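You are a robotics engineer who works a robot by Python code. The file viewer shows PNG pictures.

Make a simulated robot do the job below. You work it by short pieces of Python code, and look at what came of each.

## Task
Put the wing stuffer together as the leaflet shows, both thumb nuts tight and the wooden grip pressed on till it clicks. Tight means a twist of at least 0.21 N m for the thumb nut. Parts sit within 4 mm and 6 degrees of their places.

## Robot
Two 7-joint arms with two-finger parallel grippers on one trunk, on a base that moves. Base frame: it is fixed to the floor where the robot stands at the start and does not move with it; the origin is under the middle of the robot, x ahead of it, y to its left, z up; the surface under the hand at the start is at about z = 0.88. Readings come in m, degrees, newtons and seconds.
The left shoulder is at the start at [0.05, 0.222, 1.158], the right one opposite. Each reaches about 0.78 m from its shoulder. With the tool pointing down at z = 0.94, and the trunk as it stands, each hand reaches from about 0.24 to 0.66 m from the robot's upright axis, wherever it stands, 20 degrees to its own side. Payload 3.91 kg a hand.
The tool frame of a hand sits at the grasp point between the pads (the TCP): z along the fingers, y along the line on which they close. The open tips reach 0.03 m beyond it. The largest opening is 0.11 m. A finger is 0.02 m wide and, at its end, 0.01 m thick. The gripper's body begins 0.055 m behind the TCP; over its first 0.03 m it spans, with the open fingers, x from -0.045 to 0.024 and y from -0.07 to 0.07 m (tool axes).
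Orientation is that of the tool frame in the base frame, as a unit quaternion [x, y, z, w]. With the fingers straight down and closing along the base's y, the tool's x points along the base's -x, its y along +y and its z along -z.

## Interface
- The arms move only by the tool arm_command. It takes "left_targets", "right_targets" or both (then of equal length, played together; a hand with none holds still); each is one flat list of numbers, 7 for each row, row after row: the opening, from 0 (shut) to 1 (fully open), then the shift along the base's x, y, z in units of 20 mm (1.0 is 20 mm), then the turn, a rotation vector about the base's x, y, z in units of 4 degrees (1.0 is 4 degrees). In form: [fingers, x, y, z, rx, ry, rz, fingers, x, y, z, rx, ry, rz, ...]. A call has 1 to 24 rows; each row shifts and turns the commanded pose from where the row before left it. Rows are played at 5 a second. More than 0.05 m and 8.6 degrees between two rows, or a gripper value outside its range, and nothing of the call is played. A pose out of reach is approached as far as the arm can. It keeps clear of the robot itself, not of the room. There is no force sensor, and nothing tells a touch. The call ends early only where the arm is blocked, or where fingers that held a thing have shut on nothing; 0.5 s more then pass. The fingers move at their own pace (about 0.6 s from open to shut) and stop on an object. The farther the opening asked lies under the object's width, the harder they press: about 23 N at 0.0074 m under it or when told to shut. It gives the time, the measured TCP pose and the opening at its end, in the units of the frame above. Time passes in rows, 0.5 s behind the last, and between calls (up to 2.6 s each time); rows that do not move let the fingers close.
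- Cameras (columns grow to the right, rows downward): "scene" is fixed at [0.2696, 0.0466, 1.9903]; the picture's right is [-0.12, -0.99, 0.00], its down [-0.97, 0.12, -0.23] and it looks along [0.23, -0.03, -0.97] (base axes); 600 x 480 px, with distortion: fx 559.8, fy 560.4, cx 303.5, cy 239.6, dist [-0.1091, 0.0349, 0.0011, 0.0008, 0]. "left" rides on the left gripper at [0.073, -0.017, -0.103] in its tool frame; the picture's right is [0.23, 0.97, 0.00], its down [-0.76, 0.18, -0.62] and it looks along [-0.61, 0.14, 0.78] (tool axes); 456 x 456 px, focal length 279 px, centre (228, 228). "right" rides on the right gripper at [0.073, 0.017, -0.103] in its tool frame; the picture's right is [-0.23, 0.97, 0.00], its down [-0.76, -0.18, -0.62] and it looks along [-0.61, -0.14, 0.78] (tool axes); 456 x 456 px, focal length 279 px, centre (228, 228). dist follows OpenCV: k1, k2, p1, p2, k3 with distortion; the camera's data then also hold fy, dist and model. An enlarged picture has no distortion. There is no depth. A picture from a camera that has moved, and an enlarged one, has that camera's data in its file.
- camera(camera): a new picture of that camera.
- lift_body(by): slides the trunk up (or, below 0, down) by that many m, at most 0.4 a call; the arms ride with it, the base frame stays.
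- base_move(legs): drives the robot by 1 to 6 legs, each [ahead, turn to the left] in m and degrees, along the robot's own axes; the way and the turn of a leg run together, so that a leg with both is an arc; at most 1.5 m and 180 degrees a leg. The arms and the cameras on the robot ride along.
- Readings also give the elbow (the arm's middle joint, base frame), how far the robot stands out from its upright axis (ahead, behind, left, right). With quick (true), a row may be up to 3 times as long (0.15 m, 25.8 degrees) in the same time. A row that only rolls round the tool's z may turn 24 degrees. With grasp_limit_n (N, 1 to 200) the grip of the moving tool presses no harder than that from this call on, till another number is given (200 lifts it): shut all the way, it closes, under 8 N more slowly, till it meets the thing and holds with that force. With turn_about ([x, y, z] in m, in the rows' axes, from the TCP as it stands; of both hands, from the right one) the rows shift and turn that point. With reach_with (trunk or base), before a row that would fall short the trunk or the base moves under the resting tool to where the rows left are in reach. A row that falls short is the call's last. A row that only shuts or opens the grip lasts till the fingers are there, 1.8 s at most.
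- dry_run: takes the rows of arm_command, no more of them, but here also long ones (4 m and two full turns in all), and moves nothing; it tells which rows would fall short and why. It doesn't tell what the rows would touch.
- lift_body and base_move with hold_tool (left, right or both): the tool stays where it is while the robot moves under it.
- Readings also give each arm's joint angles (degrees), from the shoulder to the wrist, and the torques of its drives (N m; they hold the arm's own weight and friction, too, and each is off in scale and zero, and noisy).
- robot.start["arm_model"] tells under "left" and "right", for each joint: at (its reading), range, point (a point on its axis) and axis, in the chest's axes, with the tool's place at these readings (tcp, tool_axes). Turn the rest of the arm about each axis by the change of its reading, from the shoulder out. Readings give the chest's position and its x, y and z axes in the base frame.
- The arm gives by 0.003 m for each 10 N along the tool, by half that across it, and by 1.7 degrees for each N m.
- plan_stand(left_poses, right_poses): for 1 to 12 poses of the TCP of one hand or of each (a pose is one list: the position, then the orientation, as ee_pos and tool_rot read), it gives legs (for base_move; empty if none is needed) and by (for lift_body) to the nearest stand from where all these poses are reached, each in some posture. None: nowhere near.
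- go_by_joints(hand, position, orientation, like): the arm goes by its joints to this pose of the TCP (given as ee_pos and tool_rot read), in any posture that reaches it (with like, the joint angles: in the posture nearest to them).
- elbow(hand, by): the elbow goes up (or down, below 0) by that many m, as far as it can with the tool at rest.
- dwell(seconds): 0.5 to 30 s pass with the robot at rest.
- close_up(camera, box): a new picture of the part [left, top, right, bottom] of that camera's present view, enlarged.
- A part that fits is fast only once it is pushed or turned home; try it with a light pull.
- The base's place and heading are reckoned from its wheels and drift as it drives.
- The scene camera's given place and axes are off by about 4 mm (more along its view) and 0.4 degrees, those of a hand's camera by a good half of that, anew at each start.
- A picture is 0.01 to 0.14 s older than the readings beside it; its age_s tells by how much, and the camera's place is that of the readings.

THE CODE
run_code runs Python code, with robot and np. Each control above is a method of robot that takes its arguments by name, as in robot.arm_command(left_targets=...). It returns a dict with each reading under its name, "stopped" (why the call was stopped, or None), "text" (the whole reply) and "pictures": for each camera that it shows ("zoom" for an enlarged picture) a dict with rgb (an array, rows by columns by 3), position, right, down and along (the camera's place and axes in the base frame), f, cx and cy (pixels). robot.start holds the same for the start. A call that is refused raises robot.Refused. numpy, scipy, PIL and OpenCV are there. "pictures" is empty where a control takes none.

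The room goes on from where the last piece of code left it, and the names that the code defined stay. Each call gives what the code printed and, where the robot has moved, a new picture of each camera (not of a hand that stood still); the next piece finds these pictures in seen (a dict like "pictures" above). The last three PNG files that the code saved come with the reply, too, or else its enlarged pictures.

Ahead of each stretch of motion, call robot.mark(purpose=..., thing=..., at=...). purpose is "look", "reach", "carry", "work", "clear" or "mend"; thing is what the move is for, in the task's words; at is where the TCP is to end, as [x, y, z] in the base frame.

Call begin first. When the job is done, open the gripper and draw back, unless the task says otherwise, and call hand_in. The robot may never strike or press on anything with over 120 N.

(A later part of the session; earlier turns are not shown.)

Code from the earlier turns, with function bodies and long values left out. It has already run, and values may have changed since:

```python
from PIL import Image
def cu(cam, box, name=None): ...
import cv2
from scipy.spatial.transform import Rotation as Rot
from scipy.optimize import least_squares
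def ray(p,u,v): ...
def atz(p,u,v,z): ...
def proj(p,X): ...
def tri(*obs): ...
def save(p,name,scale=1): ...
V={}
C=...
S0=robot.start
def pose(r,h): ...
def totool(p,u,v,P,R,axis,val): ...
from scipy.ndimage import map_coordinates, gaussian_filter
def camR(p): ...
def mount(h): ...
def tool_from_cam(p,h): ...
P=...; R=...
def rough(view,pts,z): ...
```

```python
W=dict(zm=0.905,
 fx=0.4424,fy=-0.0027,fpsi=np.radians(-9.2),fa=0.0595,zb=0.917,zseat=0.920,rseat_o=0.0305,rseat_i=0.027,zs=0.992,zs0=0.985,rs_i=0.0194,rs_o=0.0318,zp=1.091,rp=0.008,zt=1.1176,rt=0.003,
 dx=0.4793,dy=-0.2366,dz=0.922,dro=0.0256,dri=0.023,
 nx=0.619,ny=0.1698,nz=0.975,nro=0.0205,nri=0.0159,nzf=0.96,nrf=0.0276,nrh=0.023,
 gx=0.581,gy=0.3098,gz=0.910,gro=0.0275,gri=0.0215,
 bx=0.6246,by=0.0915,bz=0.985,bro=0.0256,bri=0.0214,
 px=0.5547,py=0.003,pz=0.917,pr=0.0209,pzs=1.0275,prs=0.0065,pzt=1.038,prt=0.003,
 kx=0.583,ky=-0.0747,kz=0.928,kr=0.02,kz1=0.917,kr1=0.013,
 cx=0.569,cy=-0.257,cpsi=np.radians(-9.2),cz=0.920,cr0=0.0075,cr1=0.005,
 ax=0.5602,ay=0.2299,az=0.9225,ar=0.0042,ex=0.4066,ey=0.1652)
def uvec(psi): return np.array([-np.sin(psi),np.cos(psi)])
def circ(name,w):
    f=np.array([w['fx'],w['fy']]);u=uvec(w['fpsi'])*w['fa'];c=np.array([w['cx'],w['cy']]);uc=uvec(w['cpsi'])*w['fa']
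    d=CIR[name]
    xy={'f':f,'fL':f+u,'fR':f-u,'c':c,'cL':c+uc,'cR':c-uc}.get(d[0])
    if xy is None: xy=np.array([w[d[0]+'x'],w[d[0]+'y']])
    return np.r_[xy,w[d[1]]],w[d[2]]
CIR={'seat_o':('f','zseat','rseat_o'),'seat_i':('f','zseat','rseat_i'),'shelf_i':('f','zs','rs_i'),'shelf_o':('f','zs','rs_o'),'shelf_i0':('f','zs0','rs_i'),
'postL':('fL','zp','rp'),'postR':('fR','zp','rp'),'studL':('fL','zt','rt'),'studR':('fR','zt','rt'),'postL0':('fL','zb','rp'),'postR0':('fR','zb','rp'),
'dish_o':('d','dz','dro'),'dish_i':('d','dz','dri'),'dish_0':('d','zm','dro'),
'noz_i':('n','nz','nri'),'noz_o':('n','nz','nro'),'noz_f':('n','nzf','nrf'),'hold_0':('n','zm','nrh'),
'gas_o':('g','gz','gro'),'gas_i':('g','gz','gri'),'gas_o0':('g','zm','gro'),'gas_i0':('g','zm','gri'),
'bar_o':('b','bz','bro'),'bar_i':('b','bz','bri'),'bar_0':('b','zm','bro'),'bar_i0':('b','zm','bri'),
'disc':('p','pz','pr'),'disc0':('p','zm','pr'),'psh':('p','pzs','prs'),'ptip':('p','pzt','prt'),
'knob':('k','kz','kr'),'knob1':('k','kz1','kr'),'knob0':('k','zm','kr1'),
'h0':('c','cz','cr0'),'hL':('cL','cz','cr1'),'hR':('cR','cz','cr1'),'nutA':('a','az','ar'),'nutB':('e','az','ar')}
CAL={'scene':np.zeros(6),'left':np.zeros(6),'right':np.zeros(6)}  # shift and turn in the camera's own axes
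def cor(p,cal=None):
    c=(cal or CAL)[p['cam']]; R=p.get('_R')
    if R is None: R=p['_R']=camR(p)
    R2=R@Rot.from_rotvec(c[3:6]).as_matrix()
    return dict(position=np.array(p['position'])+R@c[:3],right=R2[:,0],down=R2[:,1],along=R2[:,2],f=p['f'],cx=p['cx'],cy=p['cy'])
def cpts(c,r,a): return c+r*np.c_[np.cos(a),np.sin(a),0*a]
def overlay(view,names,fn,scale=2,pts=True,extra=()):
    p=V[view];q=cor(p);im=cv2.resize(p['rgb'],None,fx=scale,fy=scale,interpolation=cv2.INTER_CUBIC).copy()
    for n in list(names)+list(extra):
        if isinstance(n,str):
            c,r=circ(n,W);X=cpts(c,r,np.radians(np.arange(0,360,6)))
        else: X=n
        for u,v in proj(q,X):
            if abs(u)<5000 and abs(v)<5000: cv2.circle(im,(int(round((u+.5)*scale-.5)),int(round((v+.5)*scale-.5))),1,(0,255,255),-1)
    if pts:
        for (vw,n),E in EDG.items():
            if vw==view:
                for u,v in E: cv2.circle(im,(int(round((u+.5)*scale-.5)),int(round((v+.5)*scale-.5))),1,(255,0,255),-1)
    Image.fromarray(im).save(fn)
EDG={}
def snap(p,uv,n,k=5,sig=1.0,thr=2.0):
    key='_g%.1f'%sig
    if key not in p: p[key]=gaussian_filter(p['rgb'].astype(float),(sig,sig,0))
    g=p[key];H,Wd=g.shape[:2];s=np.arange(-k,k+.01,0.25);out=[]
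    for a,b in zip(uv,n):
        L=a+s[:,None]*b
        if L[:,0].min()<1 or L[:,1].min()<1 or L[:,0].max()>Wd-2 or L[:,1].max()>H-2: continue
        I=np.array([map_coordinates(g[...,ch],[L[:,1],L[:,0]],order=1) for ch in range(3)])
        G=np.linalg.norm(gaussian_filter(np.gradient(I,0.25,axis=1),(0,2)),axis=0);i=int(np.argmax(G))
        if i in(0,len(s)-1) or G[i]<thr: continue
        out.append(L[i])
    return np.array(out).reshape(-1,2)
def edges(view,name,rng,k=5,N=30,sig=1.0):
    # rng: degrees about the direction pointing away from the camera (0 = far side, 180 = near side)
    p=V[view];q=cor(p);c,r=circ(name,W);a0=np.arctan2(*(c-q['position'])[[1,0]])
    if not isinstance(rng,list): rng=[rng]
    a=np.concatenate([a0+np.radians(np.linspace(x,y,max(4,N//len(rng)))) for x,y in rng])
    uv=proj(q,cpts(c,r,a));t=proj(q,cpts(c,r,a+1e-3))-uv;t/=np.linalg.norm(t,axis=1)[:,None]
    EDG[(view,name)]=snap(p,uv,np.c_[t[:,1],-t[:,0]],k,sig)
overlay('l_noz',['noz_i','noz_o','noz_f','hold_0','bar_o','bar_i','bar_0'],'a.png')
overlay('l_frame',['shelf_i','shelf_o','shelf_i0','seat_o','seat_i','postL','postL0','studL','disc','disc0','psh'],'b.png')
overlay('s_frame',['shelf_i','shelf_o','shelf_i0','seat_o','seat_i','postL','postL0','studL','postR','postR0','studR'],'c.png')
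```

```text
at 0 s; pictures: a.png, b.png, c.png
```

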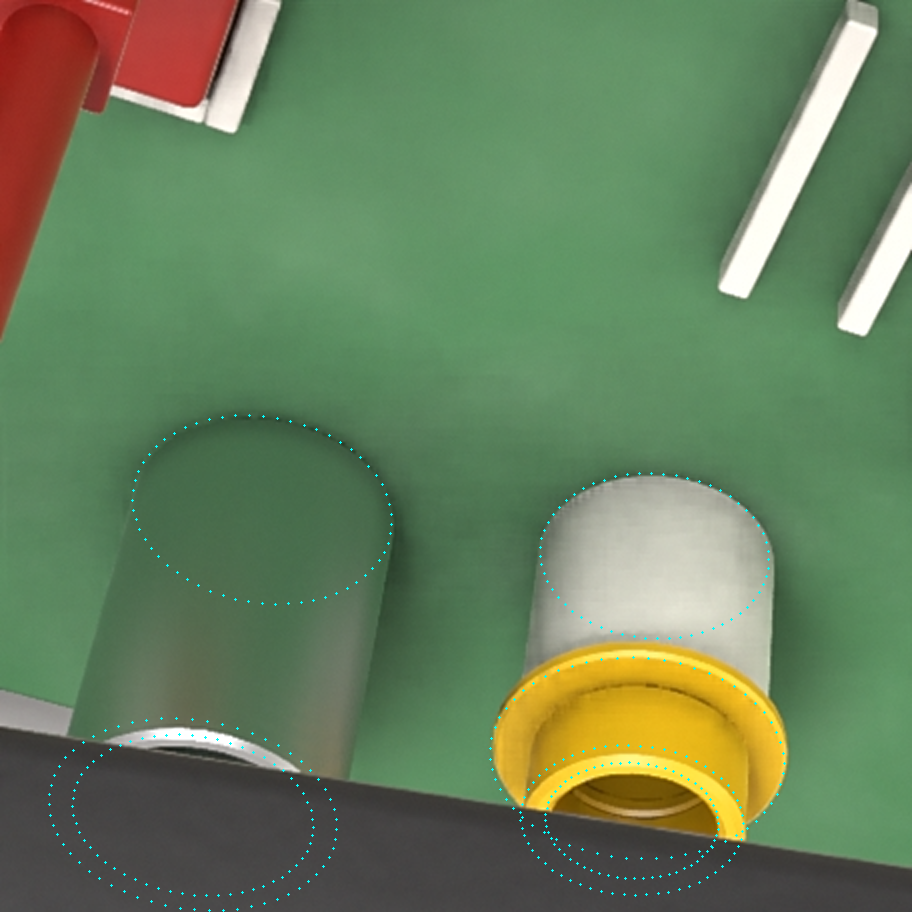

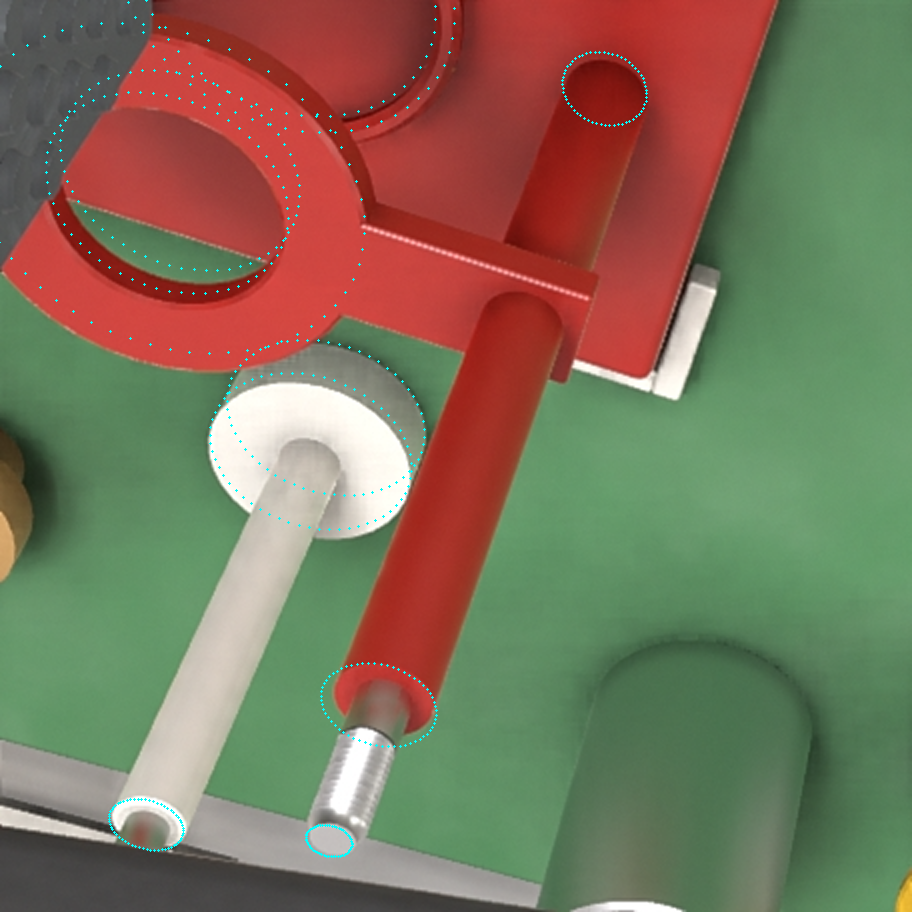

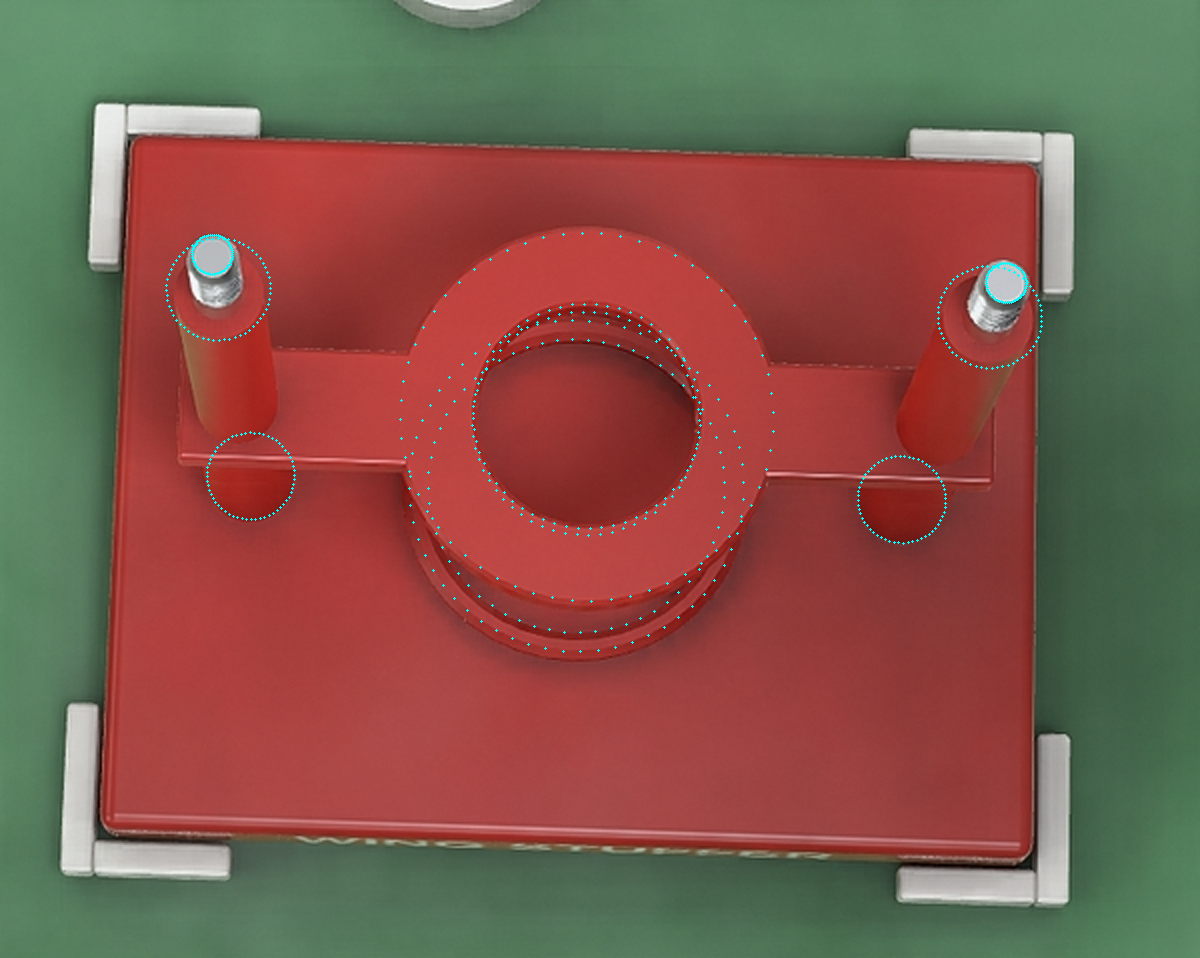

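```python
W.update(zs=0.9965,zs0=0.9895,fx=0.442,rs_o=0.0325,rs_i=0.019,rp=0.007,rp0=0.008,pz=0.920,bz=0.9875,nz=0.978,nzf=0.959,nx=0.6183)
CIR['postL0']=('fL','zb','rp0');CIR['postR0']=('fR','zb','rp0')
W.update(ftip=0.026,fhw=0.0097)
def all_edges0(k=5):
    F=(0,348)
    edges('s_frame','shelf_i',(100,260),k);edges('s_frame','shelf_o',(-60,60),k);edges('s_frame','studL',F,3);edges('s_frame','studR',F,3)
    edges('s_frame','postL0',(110,250),k,12);edges('s_frame','postR0',(110,250),k,12)
    edges('l_frame','shelf_i',[(-60,10),(100,200)],k);edges('l_frame','shelf_o',(-30,20),k,12);edges('l_frame','studL',F,3);edges('l_frame','postL0',(110,250),k,12);edges('l_frame','shelf_i0',(-40,50),k,12)
    edges('s_ring','gas_o',(-80,80),k);edges('s_ring','gas_i',(100,260),k);edges('s_ring','gas_o0',(130,230),k,15);edges('s_ring','gas_i0',(-50,50),k,15)
    edges('l_ring','gas_o',(-80,80),k);edges('l_ring','gas_i',(100,260),k);edges('l_ring','gas_o0',(130,230),3,15);edges('l_ring','gas_i0',(-50,50),3,15)
    edges('s_ring','nutA',F,3);edges('l_ring','nutA',F,3);edges('s_nut','nutB',F,3);edges('l_nut','nutB',F,3)
    edges('s_noz','noz_i',F,k);edges('l_noz','noz_i',(120,240),k);edges('s_noz','hold_0',(110,250),k);edges('l_noz','hold_0',(100,260),k)
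    edges('s_noz','bar_i',F,k);edges('l_noz','bar_i',(165,200),k,8)
    edges('s_pl','disc',[(30,170),(190,330)],k);edges('l_grip','disc',[(-90,-35),(120,260)],k);edges('r_grip','disc',[(30,90),(190,280)],k)
    edges('s_pl','disc0',(140,220),k,10);edges('l_grip','disc0',(120,170),k,10);edges('s_pl','ptip',F,3)
    edges('s_pl','knob',F,k);edges('l_grip','knob',(-30,180),k);edges('r_grip','knob',[(20,170),(190,330)],k)
    for n in('h0','hL','hR'): edges('s_bar',n,F,3);edges('r_bar',n,F,4)
    edges('s_bar','dish_o',F,3);edges('r_bar','dish_o',F,4)
PTS={k:C[k] for k in ['rail1far','rail2far','rail1near','rail2near','pshoulder']}
PTX={k:tri(*[(V[n],u,v) for n,u,v in o])[0] for k,o in PTS.items()}
# finger corners: view, uv, sign x, sign y, half opening
FC=[('r_f1',(347,38),1,-1,.055),('r_f1',(393,121),-1,-1,.055),('r_frame',(158,113),1,1,.055),('r_frame',(158,197),-1,1,.055),
    ('l_f2',(102,31),1,1,.055),('l_f2',(54,119),-1,1,.055),('l_base',(203,179),1,-1,.055),('l_base',(207,357),-1,-1,.055)]
W['fgap']=0.0
def cres(q,c,r,E):
    o=q['position'];D=q['along']+np.outer((E[:,0]-q['cx'])/q['f'],q['right'])+np.outer((E[:,1]-q['cy'])/q['f'],q['down'])
    X=o+D*((c[2]-o[2])/D[:,2])[:,None];a=np.arctan2(X[:,1]-c[1],X[:,0]-c[0])
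    for it in range(2):
        uv=proj(q,cpts(c,r,a));t=(proj(q,cpts(c,r,a+1e-3))-uv)/1e-3;n2=(t**2).sum(1)
        if it==0: a=a+np.clip(((E-uv)*t).sum(1)/n2,-.3,.3)
    return ((E-uv)[:,0]*t[:,1]-(E-uv)[:,1]*t[:,0])/np.sqrt(n2)
PRI={'ftip':(0.028,0.003),'fgap':(0,0.0005)}
EXTRA=[]
def BA(verbose=True):
    keys=list(W);pk=list(PTS);w0=np.array([W[k] for k in keys])
    x0=np.r_[w0,CAL['scene'],CAL['left'],CAL['right'],np.ravel([PTX[k] for k in pk])];n=len(keys)
    TP={v:tool_from_cam(V[v],V[v]['cam']) for v,*_ in FC}
    def un(x): return dict(zip(keys,x[:n])),{'scene':x[n:n+6],'left':x[n+6:n+12],'right':x[n+12:n+18]},dict(zip(pk,x[n+18:].reshape(-1,3)))
    def f(x,det=False):
        w,cal,px=un(x);Q={};res={}
        def q(v):
            if v not in Q: Q[v]=cor(V[v],cal)
            return Q[v]
        for (v,nm),E in EDG.items():
            if len(E)<3: continue
            c,r=circ(nm,w);sc=V[v]['f']/np.linalg.norm(c-q(v)['position'])*1e-3
            res[(v,nm)]=cres(q(v),c,r,E)/np.hypot(0.6,0.12*sc)*min(1,np.sqrt(8/len(E)))
        for k in pk: res[('pt',k)]=np.concatenate([(proj(q(v),px[k])[0]-(u,vv))/1.5 for v,u,vv in PTS[k]])
        for i,(v,uv,sx,sy,ho) in enumerate(FC):
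            P,R=TP[v];res[('fc',v,i)]=(proj(q(v),P+R.apply([sx*w['fhw'],sy*(ho+w['fgap']),w['ftip']]))[0]-uv)/(V[v]['f']/450)
        for i,g in enumerate(EXTRA): res[('x',i)]=g(w,q)
        if det: return res
        pr=[(x[:n]-w0)/0.02,cal['scene']/np.r_[.004,.004,.006,[np.radians(.4)]*3],cal['left']/np.r_[.0022,.0022,.0035,[np.radians(.23)]*3],cal['right']/np.r_[.0022,.0022,.0035,[np.radians(.23)]*3],[(w[k]-m)/s for k,(m,s) in PRI.items()]]
        return np.concatenate(list(res.values())+pr)
    s=least_squares(f,x0,loss='soft_l1',f_scale=1.0,x_scale=1e-3,max_nfev=25)
    w,cal,px=un(s.x);W.update(w);CAL.update(cal);PTX.update(px)
    sd=np.sqrt(np.diag(np.linalg.inv(s.jac.T@s.jac)))
    if verbose:
        print(' '.join('%s=%.4f(%.1f)'%(k,W[k],sd[i]*1e3) for i,k in enumerate(keys) if verbose is True or k in verbose))
        for k in CAL: print(k,CAL[k][:3]*1e3,np.degrees(CAL[k][3:]))
        print({k:round(float(np.sqrt(np.mean(v**2))),1) for k,v in f(s.x,True).items() if np.sqrt(np.mean(v**2))>0.8})
all_edges0(6);BA(False);all_edges0(4);BA(False);all_edges0(3);BA()
```

```text
zm=0.8995(2.4) fx=0.4472(1.2) fy=-0.0024(0.5) fpsi=-0.1585(2.0) fa=0.0599(0.2) zb=0.9134(2.3) zseat=0.9200(20.0) rseat_o=0.0305(20.0) rseat_i=0.0270(20.0) zs=0.9909(2.2) zs0=0.9841(2.2) rs_i=0.0193(0.1) rs_o=0.0327(0.2) zp=1.0910(20.0) rp=0.0070(20.0) zt=1.1128(2.0) rt=0.0032(0.1) dx=0.4849(1.4) dy=-0.2387(1.0) dz=0.9165(2.4) dro=0.0256(0.1) dri=0.0230(20.0) nx=0.6271(1.7) ny=0.1711(0.7) nz=0.9698(2.3) nro=0.0205(20.0) nri=0.0159(0.1) nzf=0.9590(20.0) nrf=0.0276(20.0) nrh=0.0243(0.2) gx=0.5904(1.7) gy=0.3134(0.9) gz=0.9006(2.4) gro=0.0277(0.1) gri=0.0220(0.1) bx=0.6310(1.7) by=0.0920(0.7) bz=0.9823(2.3) bro=0.0256(20.0) bri=0.0220(0.1) px=0.5610(1.5) py=0.0028(0.6) pz=0.9139(2.4) pr=0.0210(0.1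) pzs=1.0275(20.0) prs=0.0065(20.0) pzt=1.0326(2.2) prt=0.0034(0.1) kx=0.5897(1.5) ky=-0.0758(0.8) kz=0.9245(2.4) kr=0.0201(0.1) kz1=0.9170(20.0) kr1=0.0130(20.0) cx=0.5747(1.6) cy=-0.2598(1.1) cpsi=-0.1585(2.1) cz=0.9158(2.4) cr0=0.0074(0.1) cr1=0.0048(0.1) ax=0.5691(1.6) ay=0.2320(0.7) az=0.9122(2.4) ar=0.0042(0.0) ex=0.4131(1.2) ey=0.1666(0.5) rp0=0.0077(0.1) ftip=0.0262(1.8) fhw=0.0095(0.2) fgap=0.0002(0.5)
scene [-2.241  1.668 -3.006] [0.3514 0.0819 0.1479]
left [1.2294 0.3269 4.0275] [ 0.0105 -0.1659 -0.1439]
right [ 0.5675 -0.6722 -0.7301] [-0.2897 -0.1207  0.3447]
{('l_noz', 'hold_0'): 1.1, ('r_grip', 'disc'): 7.1}
at 0 s; pictures: none, as the robot has not moved
```

```python
def mosaic(items,fn,scale=1.4,cols=2):
    ims=[]
    for v,names in items:
        overlay(v,names,'/tmp/_t.png',scale);a=np.array(Image.open('/tmp/_t.png'));ims.append(a)
    H=max(a.shape[0] for a in ims);Wd=max(a.shape[1] for a in ims);rows=(len(ims)+cols-1)//cols
    M=np.zeros((H*rows,Wd*cols,3),np.uint8)
    for i,a in enumerate(ims): M[i//cols*H:i//cols*H+a.shape[0],i%cols*Wd:i%cols*Wd+a.shape[1]]=a
    Image.fromarray(M).save(fn)
def nm(v): return (v,[n for vv,n in EDG if vv==v])
mosaic([nm('s_ring'),nm('l_ring'),nm('s_noz'),nm('l_noz')],'a.png')
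mosaic([nm('s_pl'),nm('l_grip'),nm('r_grip'),nm('l_frame')],'b.png')
mosaic([nm('s_bar'),nm('r_bar'),nm('s_frame'),('r_frame',['seat_o','seat_i','shelf_o','postL0','postR0'])],'c.png')
```

```text
at 0 s; pictures: b.png, _t.png, c.png
```

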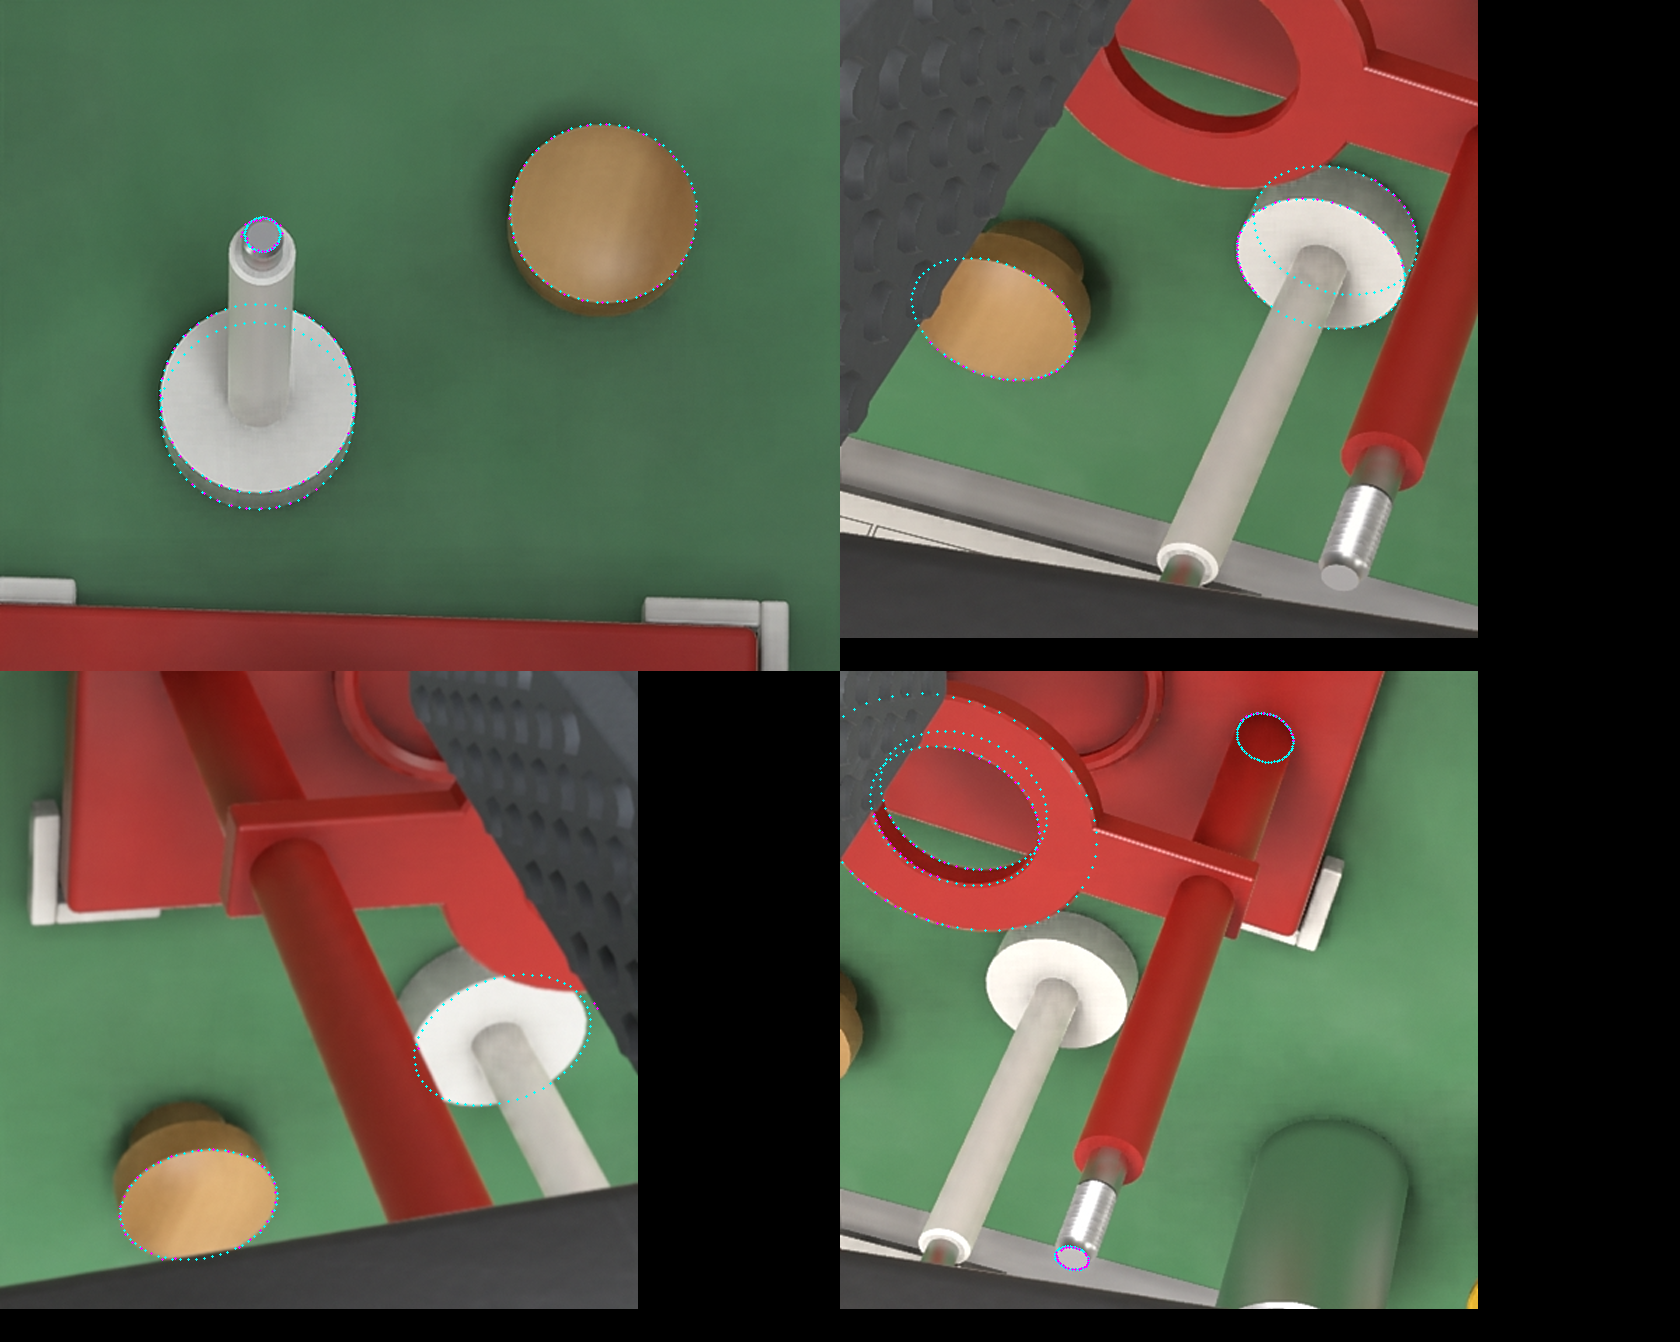

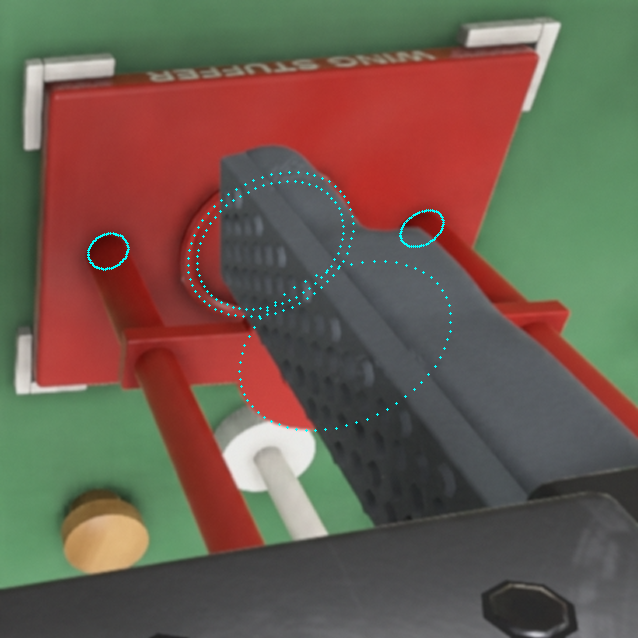

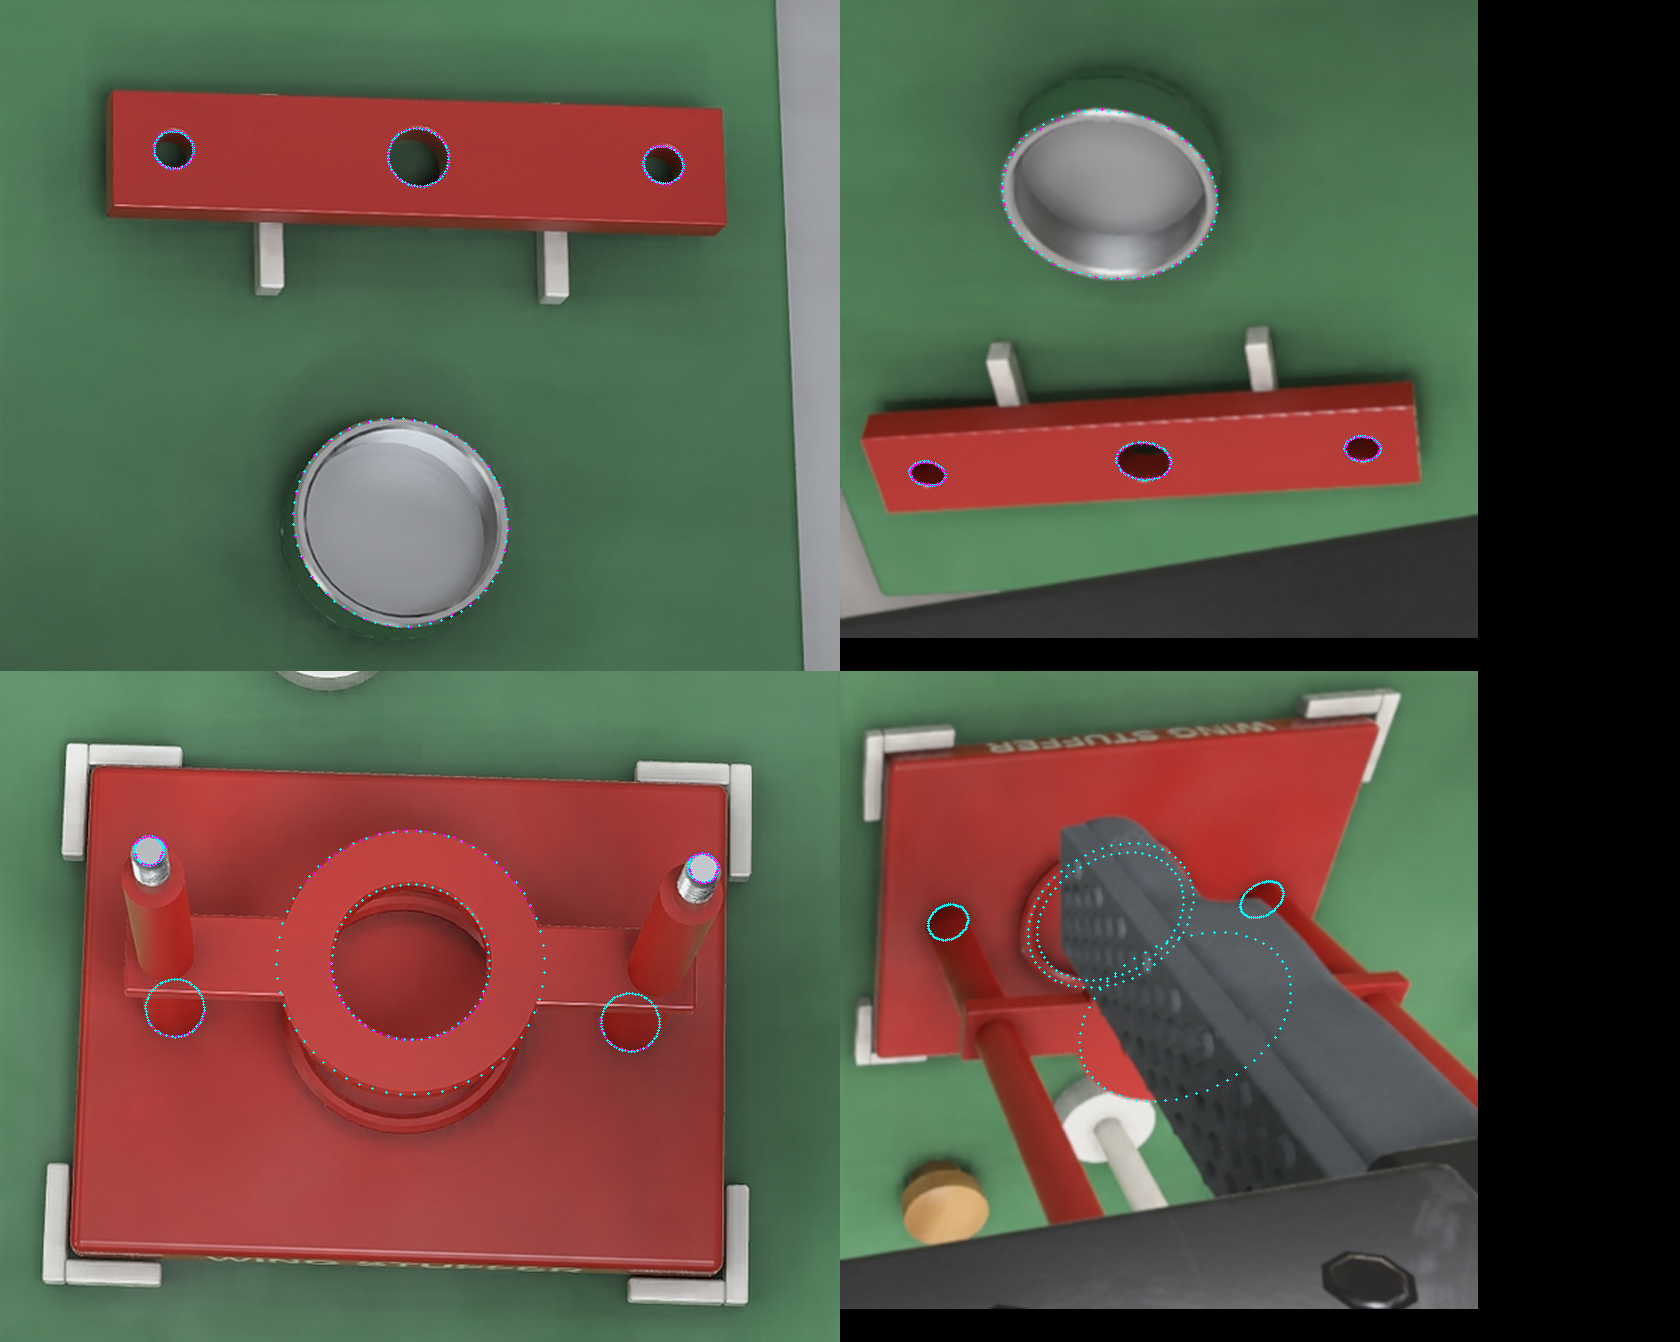

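```python
def mosaic(items,fn,scale=1.4,cols=2):
    ims=[]
    for v,names in items:
        overlay(v,names,'/tmp/_t.bmp',scale);a=np.array(Image.open('/tmp/_t.bmp'));ims.append(a)
    H=max(a.shape[0] for a in ims);Wd=max(a.shape[1] for a in ims);rows=(len(ims)+cols-1)//cols
    M=np.zeros((H*rows,Wd*cols,3),np.uint8)
    for i,a in enumerate(ims): M[i//cols*H:i//cols*H+a.shape[0],i%cols*Wd:i%cols*Wd+a.shape[1]]=a
    Image.fromarray(M).save(fn)
mosaic([nm('s_ring'),nm('l_ring'),nm('s_noz'),nm('l_noz')],'a.png',1.6)
```

```text
at 0 s; pictures: a.png
```

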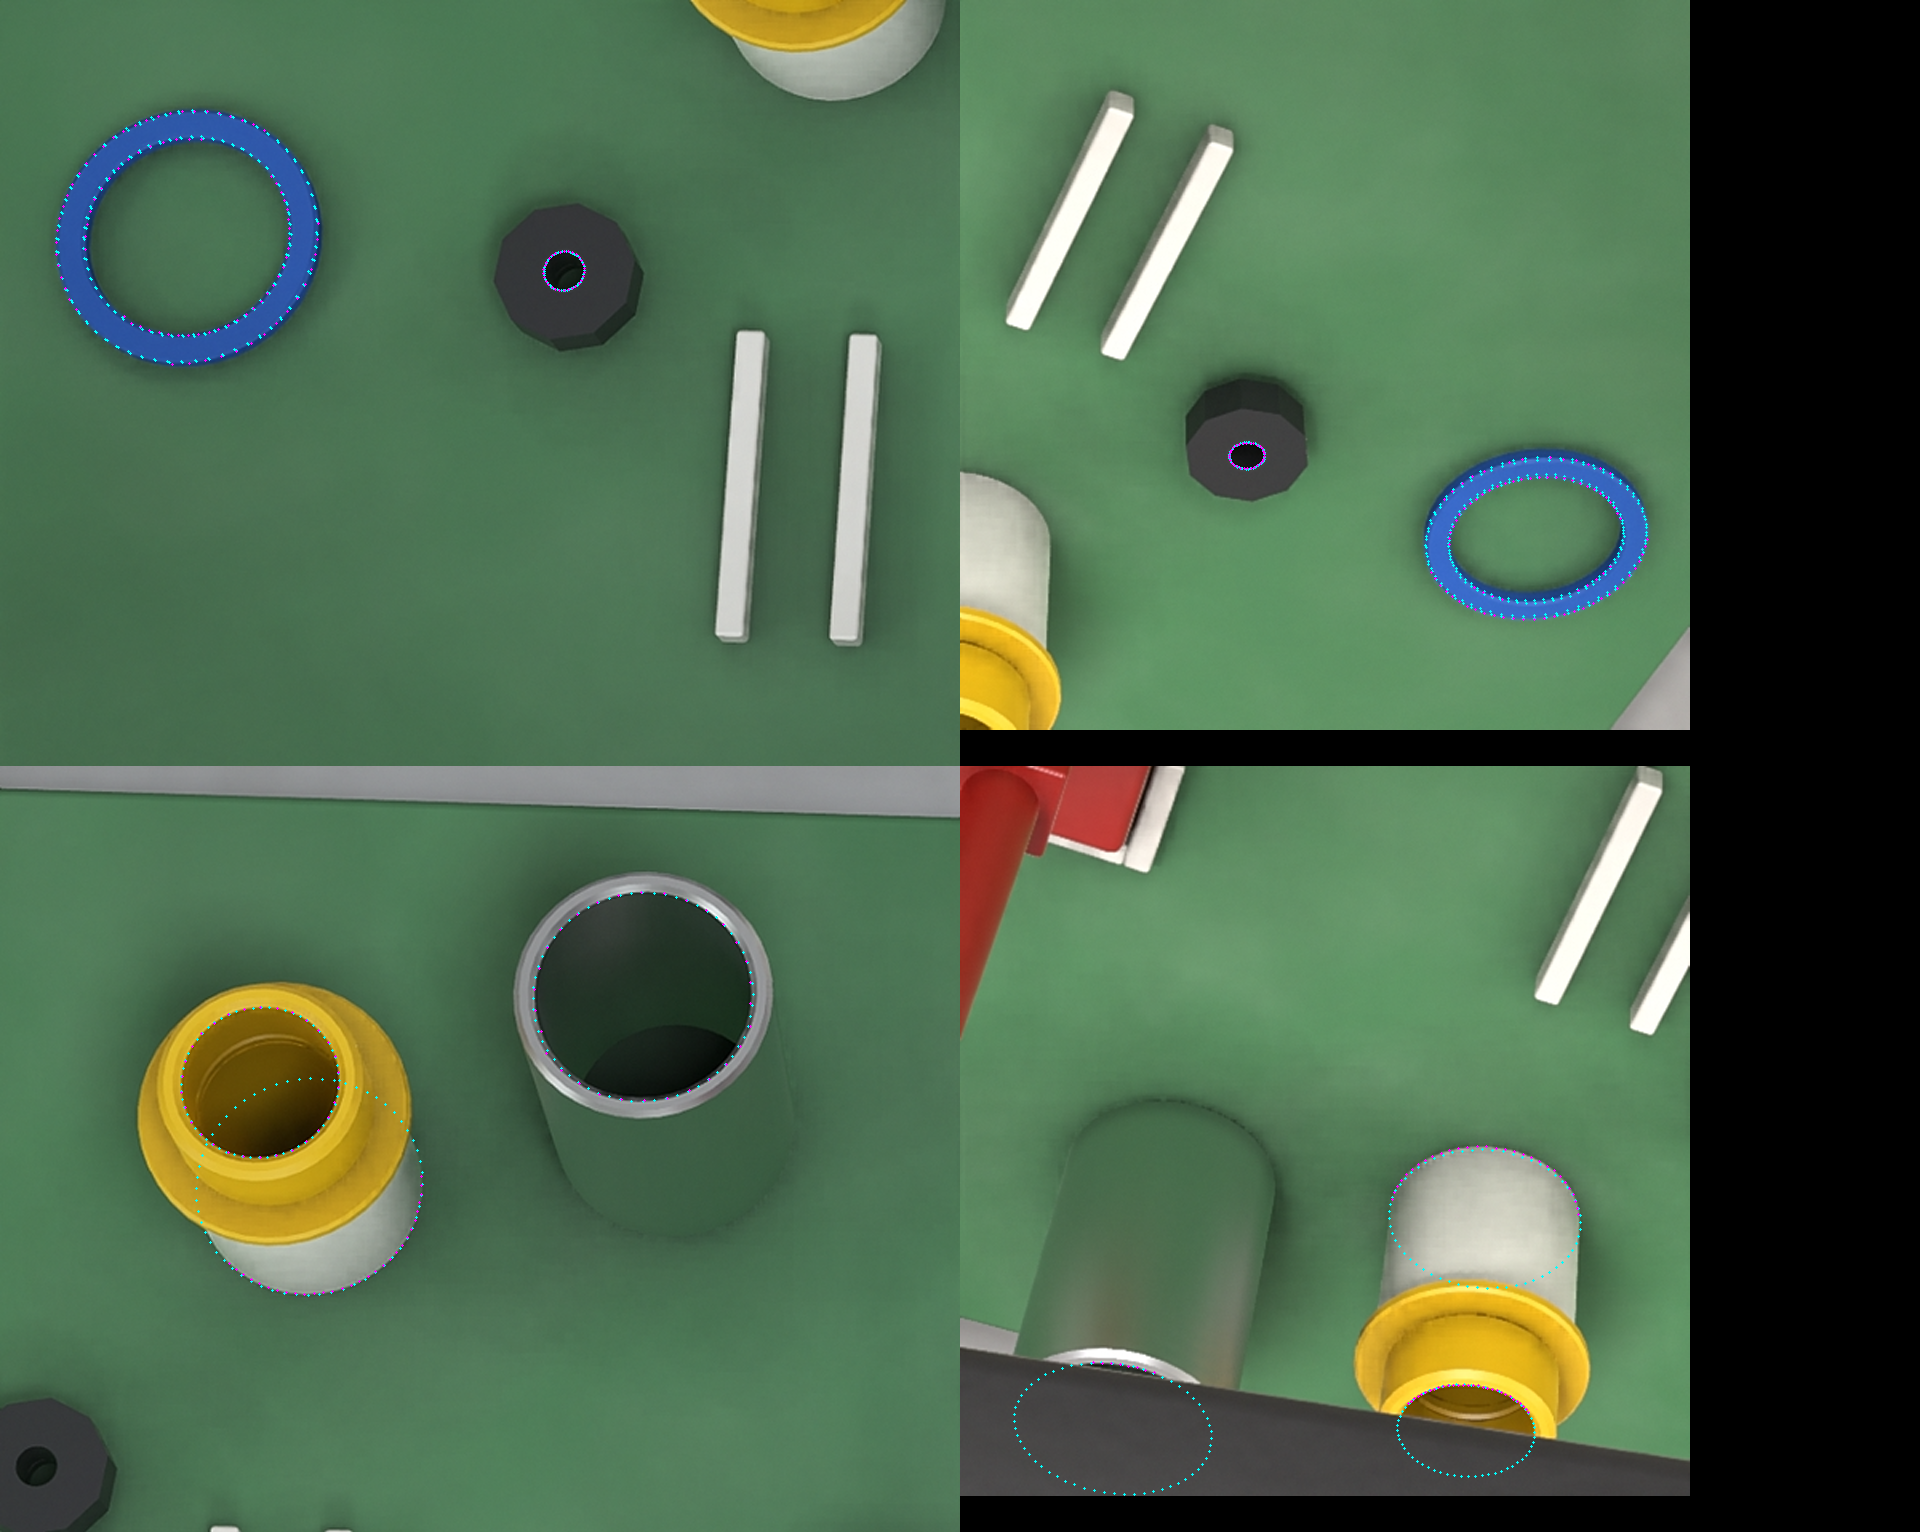

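```python
def snap(p,uv,n,k=5,sig=1.0,thr=2.0,ch=None):
    key='_g%.1f%s'%(sig,ch)
    if key not in p:
        g=gaussian_filter(p['rgb'].astype(float),(sig,sig,0))
        if ch is not None: g=(g@np.array(ch,float)/(g.sum(2)+10)*300)[...,None]
        p[key]=g
    g=p[key];H,Wd=g.shape[:2];s=np.arange(-k,k+.01,0.25);out=[]
    for a,b in zip(uv,n):
        L=a+s[:,None]*b
        if L[:,0].min()<1 or L[:,1].min()<1 or L[:,0].max()>Wd-2 or L[:,1].max()>H-2: continue
        I=np.array([map_coordinates(g[...,c],[L[:,1],L[:,0]],order=1) for c in range(g.shape[2])])
        G=np.linalg.norm(gaussian_filter(np.gradient(I,0.25,axis=1),(0,2)),axis=0);i=int(np.argmax(G))
        if i in(0,len(s)-1) or G[i]<thr: continue
        out.append(L[i])
    return np.array(out).reshape(-1,2)
def edges(view,name,rng,k=5,N=30,sig=1.0,ch=None,thr=2.0):
    p=V[view];q=cor(p);c,r=circ(name,W);a0=np.arctan2(*(c-q['position'])[[1,0]])
    if not isinstance(rng,list): rng=[rng]
    a=np.concatenate([a0+np.radians(np.linspace(x,y,max(4,N//len(rng)))) for x,y in rng])
    uv=proj(q,cpts(c,r,a));t=proj(q,cpts(c,r,a+1e-3))-uv;t/=np.linalg.norm(t,axis=1)[:,None]
    EDG[(view,name)]=snap(p,uv,np.c_[t[:,1],-t[:,0]],k,sig,thr,ch)
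BL=(0,-1,1)
W.update(zm=0.8965,pz0=0.8995,hz0=0.8995,hx=W['nx'],hy=W['ny'])
CIR['disc0']=('p','pz0','pr');CIR['hold_0']=('n','hz0','nrh')
for it in range(2):
    for v in('s_ring','l_ring'):
        edges(v,'gas_o',(-80,80),5,ch=BL);edges(v,'gas_i',(100,260),5,ch=BL);edges(v,'gas_o0',(120,240),5,15,ch=BL);edges(v,'gas_i0',(-60,60),5,15,ch=BL)
    edges('r_grip','disc',[(-40,-15),(30,70),(195,240)],4,15)
    edges('s_noz','bar_i0',(-35,35),6,10,thr=0.7)
    edges('r_frame','postR0',(110,250),3,10)
    edges('r_grip','shelf_o',(-55,-5),4,10)
    BA(it==1)
print(PTX)
```

```text
zm=0.8968(2.3) fx=0.4477(1.1) fy=-0.0020(0.4) fpsi=-0.1558(1.6) fa=0.0600(0.2) zb=0.9108(2.1) zseat=0.9200(20.0) rseat_o=0.0305(20.0) rseat_i=0.0270(20.0) zs=0.9881(2.0) zs0=0.9811(2.0) rs_i=0.0194(0.1) rs_o=0.0327(0.2) zp=1.0910(20.0) rp=0.0070(20.0) zt=1.1110(1.9) rt=0.0032(0.1) dx=0.4860(1.2) dy=-0.2388(0.8) dz=0.9130(2.2) dro=0.0257(0.1) dri=0.0230(20.0) nx=0.6269(1.5) ny=0.1723(0.6) nz=0.9681(2.1) nro=0.0205(20.0) nri=0.0159(0.1) nzf=0.9590(20.0) nrf=0.0276(20.0) nrh=0.0239(0.2) gx=0.5891(1.5) gy=0.3143(0.8) gz=0.9002(2.3) gro=0.0280(0.1) gri=0.0216(0.1) bx=0.6315(1.5) by=0.0931(0.6) bz=0.9799(2.1) bro=0.0256(20.0) bri=0.0221(0.1) px=0.5615(1.3) py=0.0035(0.5) pz=0.9107(2.2) pr=0.0211(0.1) pzs=1.0275(20.0) prs=0.0065(20.0) pzt=1.0305(2.1) prt=0.0034(0.1) kx=0.5902(1.4) ky=-0.0749(0.6) kz=0.9217(2.2) kr=0.0200(0.1) kz1=0.9170(20.0) kr1=0.0130(20.0) cx=0.5760(1.3) cy=-0.2596(0.9) cpsi=-0.1561(1.8) cz=0.9124(2.2) cr0=0.0074(0.1) cr1=0.0048(0.1) ax=0.5683(1.4) ay=0.2330(0.7) az=0.9115(2.2) ar=0.0042(0.0) ex=0.4124(1.1) ey=0.1674(0.4) rp0=0.0079(0.1) ftip=0.0268(1.8) fhw=0.0095(0.2) fgap=0.0002(0.5) pz0=0.8963(2.2) hz0=0.8961(2.3) hx=0.6271(20.0) hy=0.1711(20.0)
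scene [-2.0877 -0.7053 -2.4281] [ 0.2044  0.0346 -0.0125]
left [0.702  0.1649 4.6717] [ 0.0841  0.0041 -0.0239]
right [ 0.1918 -0.3477 -0.3098] [-0.0495  0.0086  0.249 ]
{('l_frame', 'shelf_i'): 0.9}
{'rail1far': array([0.5519, 0.1959, 0.9035]), 'rail2far': array([0.5482, 0.1724, 0.9037]), 'rail1near': array([0.4875, 0.2059, 0.9036]), 'rail2near': array([0.484 , 0.1822, 0.9028]), 'pshoulder': array([0.5613, 0.0035, 1.0192])}
at 0 s; pictures: none, as the robot has not moved
```

```python
from scipy.spatial.transform import Slerp
R0=Rot.from_quat([0,1,0,0])
def ori(yaw=0,pitch=0,roll=0): return Rot.from_euler('z',yaw,degrees=True)*Rot.from_euler('y',-pitch,degrees=True)*Rot.from_euler('z',roll,degrees=True)*R0
NOW={h:tool_from_cam(S0['pictures'][h],h) for h in('left','right')}
OPEN={'left':1.0,'right':1.0}
def path(h,wps,v=0.035,w=7.0,rnd=0.02,n=None,start=None,op0=None):
    # wps: (pos, rot or None, opening in m or None); eased, corners rounded
    P,R=start or NOW[h];Ps=[np.array(P)];Rs=[R];Os=[OPEN[h] if op0 is None else op0]
    for p,r,o in wps:
        Ps.append(np.array(p,float));Rs.append(Rs[-1] if r is None else r);Os.append(Os[-1] if o is None else o/0.11)
    d=[max(np.linalg.norm(Ps[i+1]-Ps[i])/v,np.degrees((Rs[i+1]*Rs[i].inv()).magnitude())/w,1e-3) for i in range(len(wps))]
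    T=np.r_[0,np.cumsum(d)];Ps=np.array(Ps);sl=Slerp(T,Rot.concatenate(Rs))
    lin=lambda t:np.array([np.interp(t,T,Ps[:,j]) for j in range(3)])
    def pos(t):
        for i in range(1,len(T)-1):
            a=min(d[i-1]/2,rnd*d[i-1]/max(np.linalg.norm(Ps[i]-Ps[i-1]),1e-6));b=min(d[i]/2,rnd*d[i]/max(np.linalg.norm(Ps[i+1]-Ps[i]),1e-6))
            if T[i]-a<t<T[i]+b:
                s=(t-T[i]+a)/(a+b);return (1-s)**2*lin(T[i]-a)+2*s*(1-s)*Ps[i]+s*s*lin(T[i]+b)
        return lin(t)
    if n is None: n=int(np.ceil(T[-1]+1.6))
    wt=np.minimum(1,np.minimum((np.arange(n)+1)/2.4,(n-np.arange(n))/2.9));ts=np.cumsum(wt)/wt.sum()*T[-1]
    rows=[];pp,rr=Ps[0],Rs[0]
    for t in ts:
        t=min(t,T[-1]);p=pos(t);r=sl(t)
        rows.append(np.r_[np.clip(np.interp(t,T,Os),0,1),(p-pp)/0.02,np.degrees((r*rr.inv()).as_rotvec())/4]);pp,rr=p,r
    return np.array(rows)
def flat(rows): return [round(float(x),5) for x in np.ravel(rows)]
def dry(h,wps):
    P,R=NOW[h];rows=[]
    for p,r,*_ in wps:
        r=R if r is None else r
        rows.append(np.r_[1,(np.array(p)-P)/0.02,np.degrees((r*R.inv()).as_rotvec())/4]);P,R=np.array(p),r
    r=robot.dry_run(**{h+'_targets':flat(rows)});print(h,r['text'])
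psi=np.degrees(W['fpsi'])
dry('right',[((0.43,-0.23,0.99),ori(psi,47)),((0.472,-0.2365,0.927),None),((0.45,-0.2,0.955),None),((0.36,-0.05,0.955),None),((0.36,0.01,0.955),None),((0.434,0,0.94),None)])
dry('left',[((0.6,0.172,1.08),ori(0,0)),((0.627,0.172,0.982),None),((0.6315,0.093,0.985),None),((0.6315,0.093,1.05),None),((0.589,0.314,0.925),None)])
dry('left',[((0.6,0.172,1.08),ori(0,25)),((0.62,0.172,0.982),None),((0.625,0.093,0.985),None),((0.625,0.093,1.05),None),((0.589,0.314,0.925),ori(0,0))])
dry('right',[((0.56,0.003,1.1),ori(psi,0)),((0.5615,0.0035,1.02),None),((0.5615,0.0035,1.2),None),((0.448,0,1.22),None),((0.59,-0.075,0.935),None),((0.576,-0.26,0.93),ori(psi+90))])
```

```text
right every row is in reach
left left hand would fall short: row 3, 4 (row 3: the arm is stretched; short by 0.034 m and 0.0 degrees; another posture of the arm reaches the last pose; with reach_with the robot looks for a place from which the rows are in reach)
left every row is in reach
right right hand would fall short: row 3, 6 (row 3: the arm is stretched; short by 0.046 m and 0.0 degrees; another posture of the arm reaches the last pose; with reach_with the robot looks for a place from which the rows are in reach)
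at 0 s; pictures: scene
```

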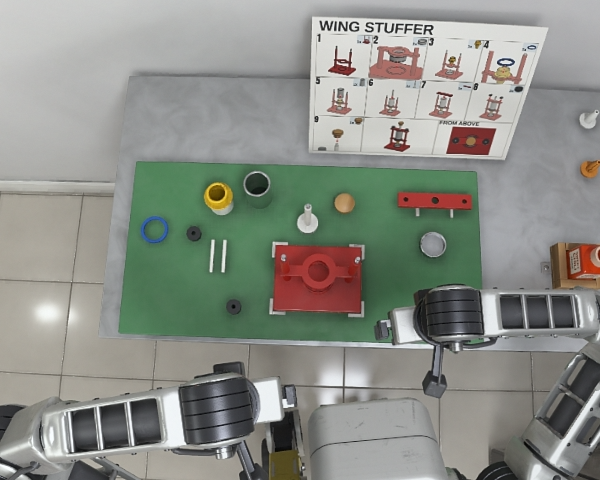

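```python
LOG=[]
def sync(h,r=None):
    p=(r or {}).get('pictures',{}).get(h) if r else None
    if p is None: p=robot.camera(camera=h)['pictures'][h]
    NOW[h]=tool_from_cam(p,h)
def play(h,rows,**kw):
    P,R=NOW[h]
    for x in rows: P=P+x[1:4]*0.02;R=Rot.from_rotvec(np.radians(x[4:7]*4))*R
    assert len(rows)<=24,len(rows)
    r=robot.arm_command(**{h+'_targets':flat(rows)},**kw);OPEN[h]=float(rows[-1][0]);sync(h,r);LOG.append((h,r))
    print(h,'rows',len(rows),'t',r['t'],'stopped',r['stopped'],'\n pos',NOW[h][0],'read',r[h+'_ee_pos'],'err mm',(NOW[h][0]-P)*1e3,'deg',np.degrees((NOW[h][1]*R.inv()).as_rotvec()),'open',r[h+'_opening'],'\n q',r[h+'_joint angles'],'tau',r[h+'_joint torques'],'elbow',r[h+'_elbow'],'chest',r['chest position'])
    return r
def go(h,wps,kw={},**k): return play(h,path(h,wps,**k),**kw)
def mark(purpose,thing,at): robot.mark(purpose=purpose,thing=thing,at=[round(float(x),4) for x in at])
def tcpK(K,R,sx=1): return np.array(K,float)-R.apply([sx*0.0097,0,W['ftip']])
Rd=ori(psi,47)
Kd=np.array([W['dx'],W['dy'],W['zm']+0.006])
mark('reach','dish',tcpK(Kd,Rd))
r=go('right',[(tcpK(Kd+[-0.03,0.005,0.055],Rd),Rd,0.078)])
print(r['pictures'].keys())
```

```text
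right rows 9 t 2.3 stopped None 
 pos [ 0.4429 -0.2309  0.9833] read [0.4429, -0.2312, 0.9838] err mm [-0.3466  0.8965  0.1885] deg [-0.0247  0.3646  0.0107] open 0.0781 
 q [88.4, 62.6, -98.9, 135.2, -145.0, 79.7, -90.5] tau [8.13, 0.52, 6.16, 0.39, -0.43, -0.18, 0.02] elbow [0.203, -0.4771, 1.1516] chest [-0.0001, -0.0004, 1.1572]
dict_keys([])
at 2 s; pictures: scene, right
```

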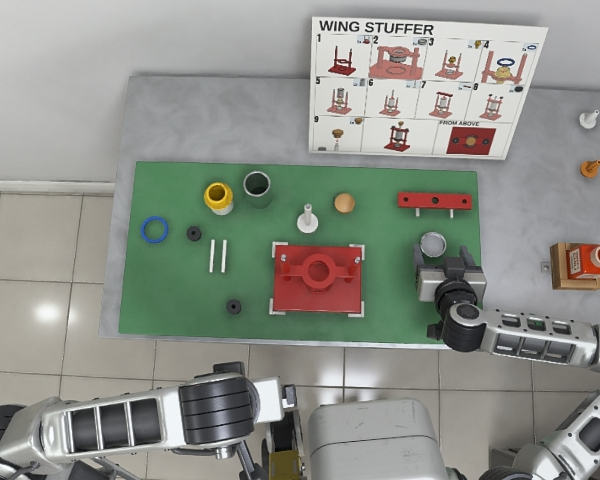

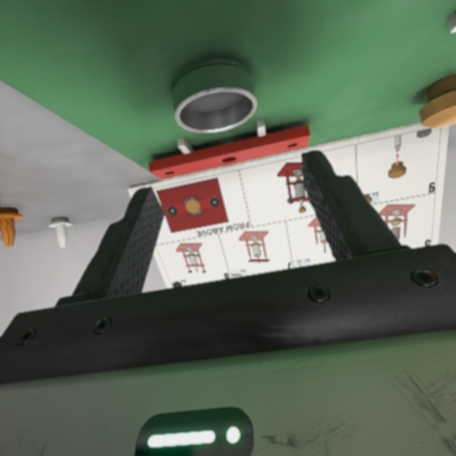

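```python
def view(name,cam,box):
    V[name]=cu(cam,[int(round(b)) for b in box]);V[name]['cam']=cam;return V[name]
def viewat(name,cam,X,half):
    # enlarged picture round a world point, half = half width in m
    if cam=='scene':
        p=dict(V['s_all']);q=cor(p);c=np.array([q['right'],q['down'],q['along']])@(np.array(X)-q['position']);x=c[:2]/c[2];r2=x@x;x=x*(1-0.1091*r2+0.0349*r2*r2)
        u,v=303.5+559.8*x[0],239.6+560.4*x[1];hw=half/c[2]*560;box=[u-hw*1.25,v-hw,u+hw*1.25,v+hw]
    else:
        p=robot.camera(camera=cam)['pictures'][cam];p['cam']=cam;q=cor(p);u,v=proj(q,X)[0];hw=min(228,half/((np.array(X)-q['position'])@q['along'])*279)
        u=np.clip(u,hw,456-hw);v=np.clip(v,hw,456-hw);box=[u-hw,v-hw,u+hw,v+hw]
    return view(name,cam,box)
view('r1_dish','right',[160,45,270,155]);view('r1_bar','right',[135,70,335,270]);view('r1_f1','right',[110,150,200,240]);view('r1_f2','right',[270,115,360,205]);view('s1','scene',[400,222,490,294]);view('r1_k','right',[376,60,456,140])
def fing(h,op,PR=None):
    P,R=PR or NOW[h];L=[]
    for sy in(-1,1):
        for t in np.linspace(-1,1,7): L.append([t*W['fhw'],sy*op/2,W['ftip']])
        for sx in(-1,1):
            for t in np.linspace(0,0.03,8): L.append([sx*W['fhw'],sy*op/2,W['ftip']-t])
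    return P+R.apply(L)
F=fing('right',0.078)
mosaic([('r1_dish',['dish_o','dish_0']),('r1_f1',[F,'hR']),('r1_f2',[F,'hL']),('r1_k',['knob','knob1','knob0'])],'a.png',2)
overlay('s1',[F,'dish_o'],'b.png')
```

```text
at 2 s; pictures: a.png, b.png
```

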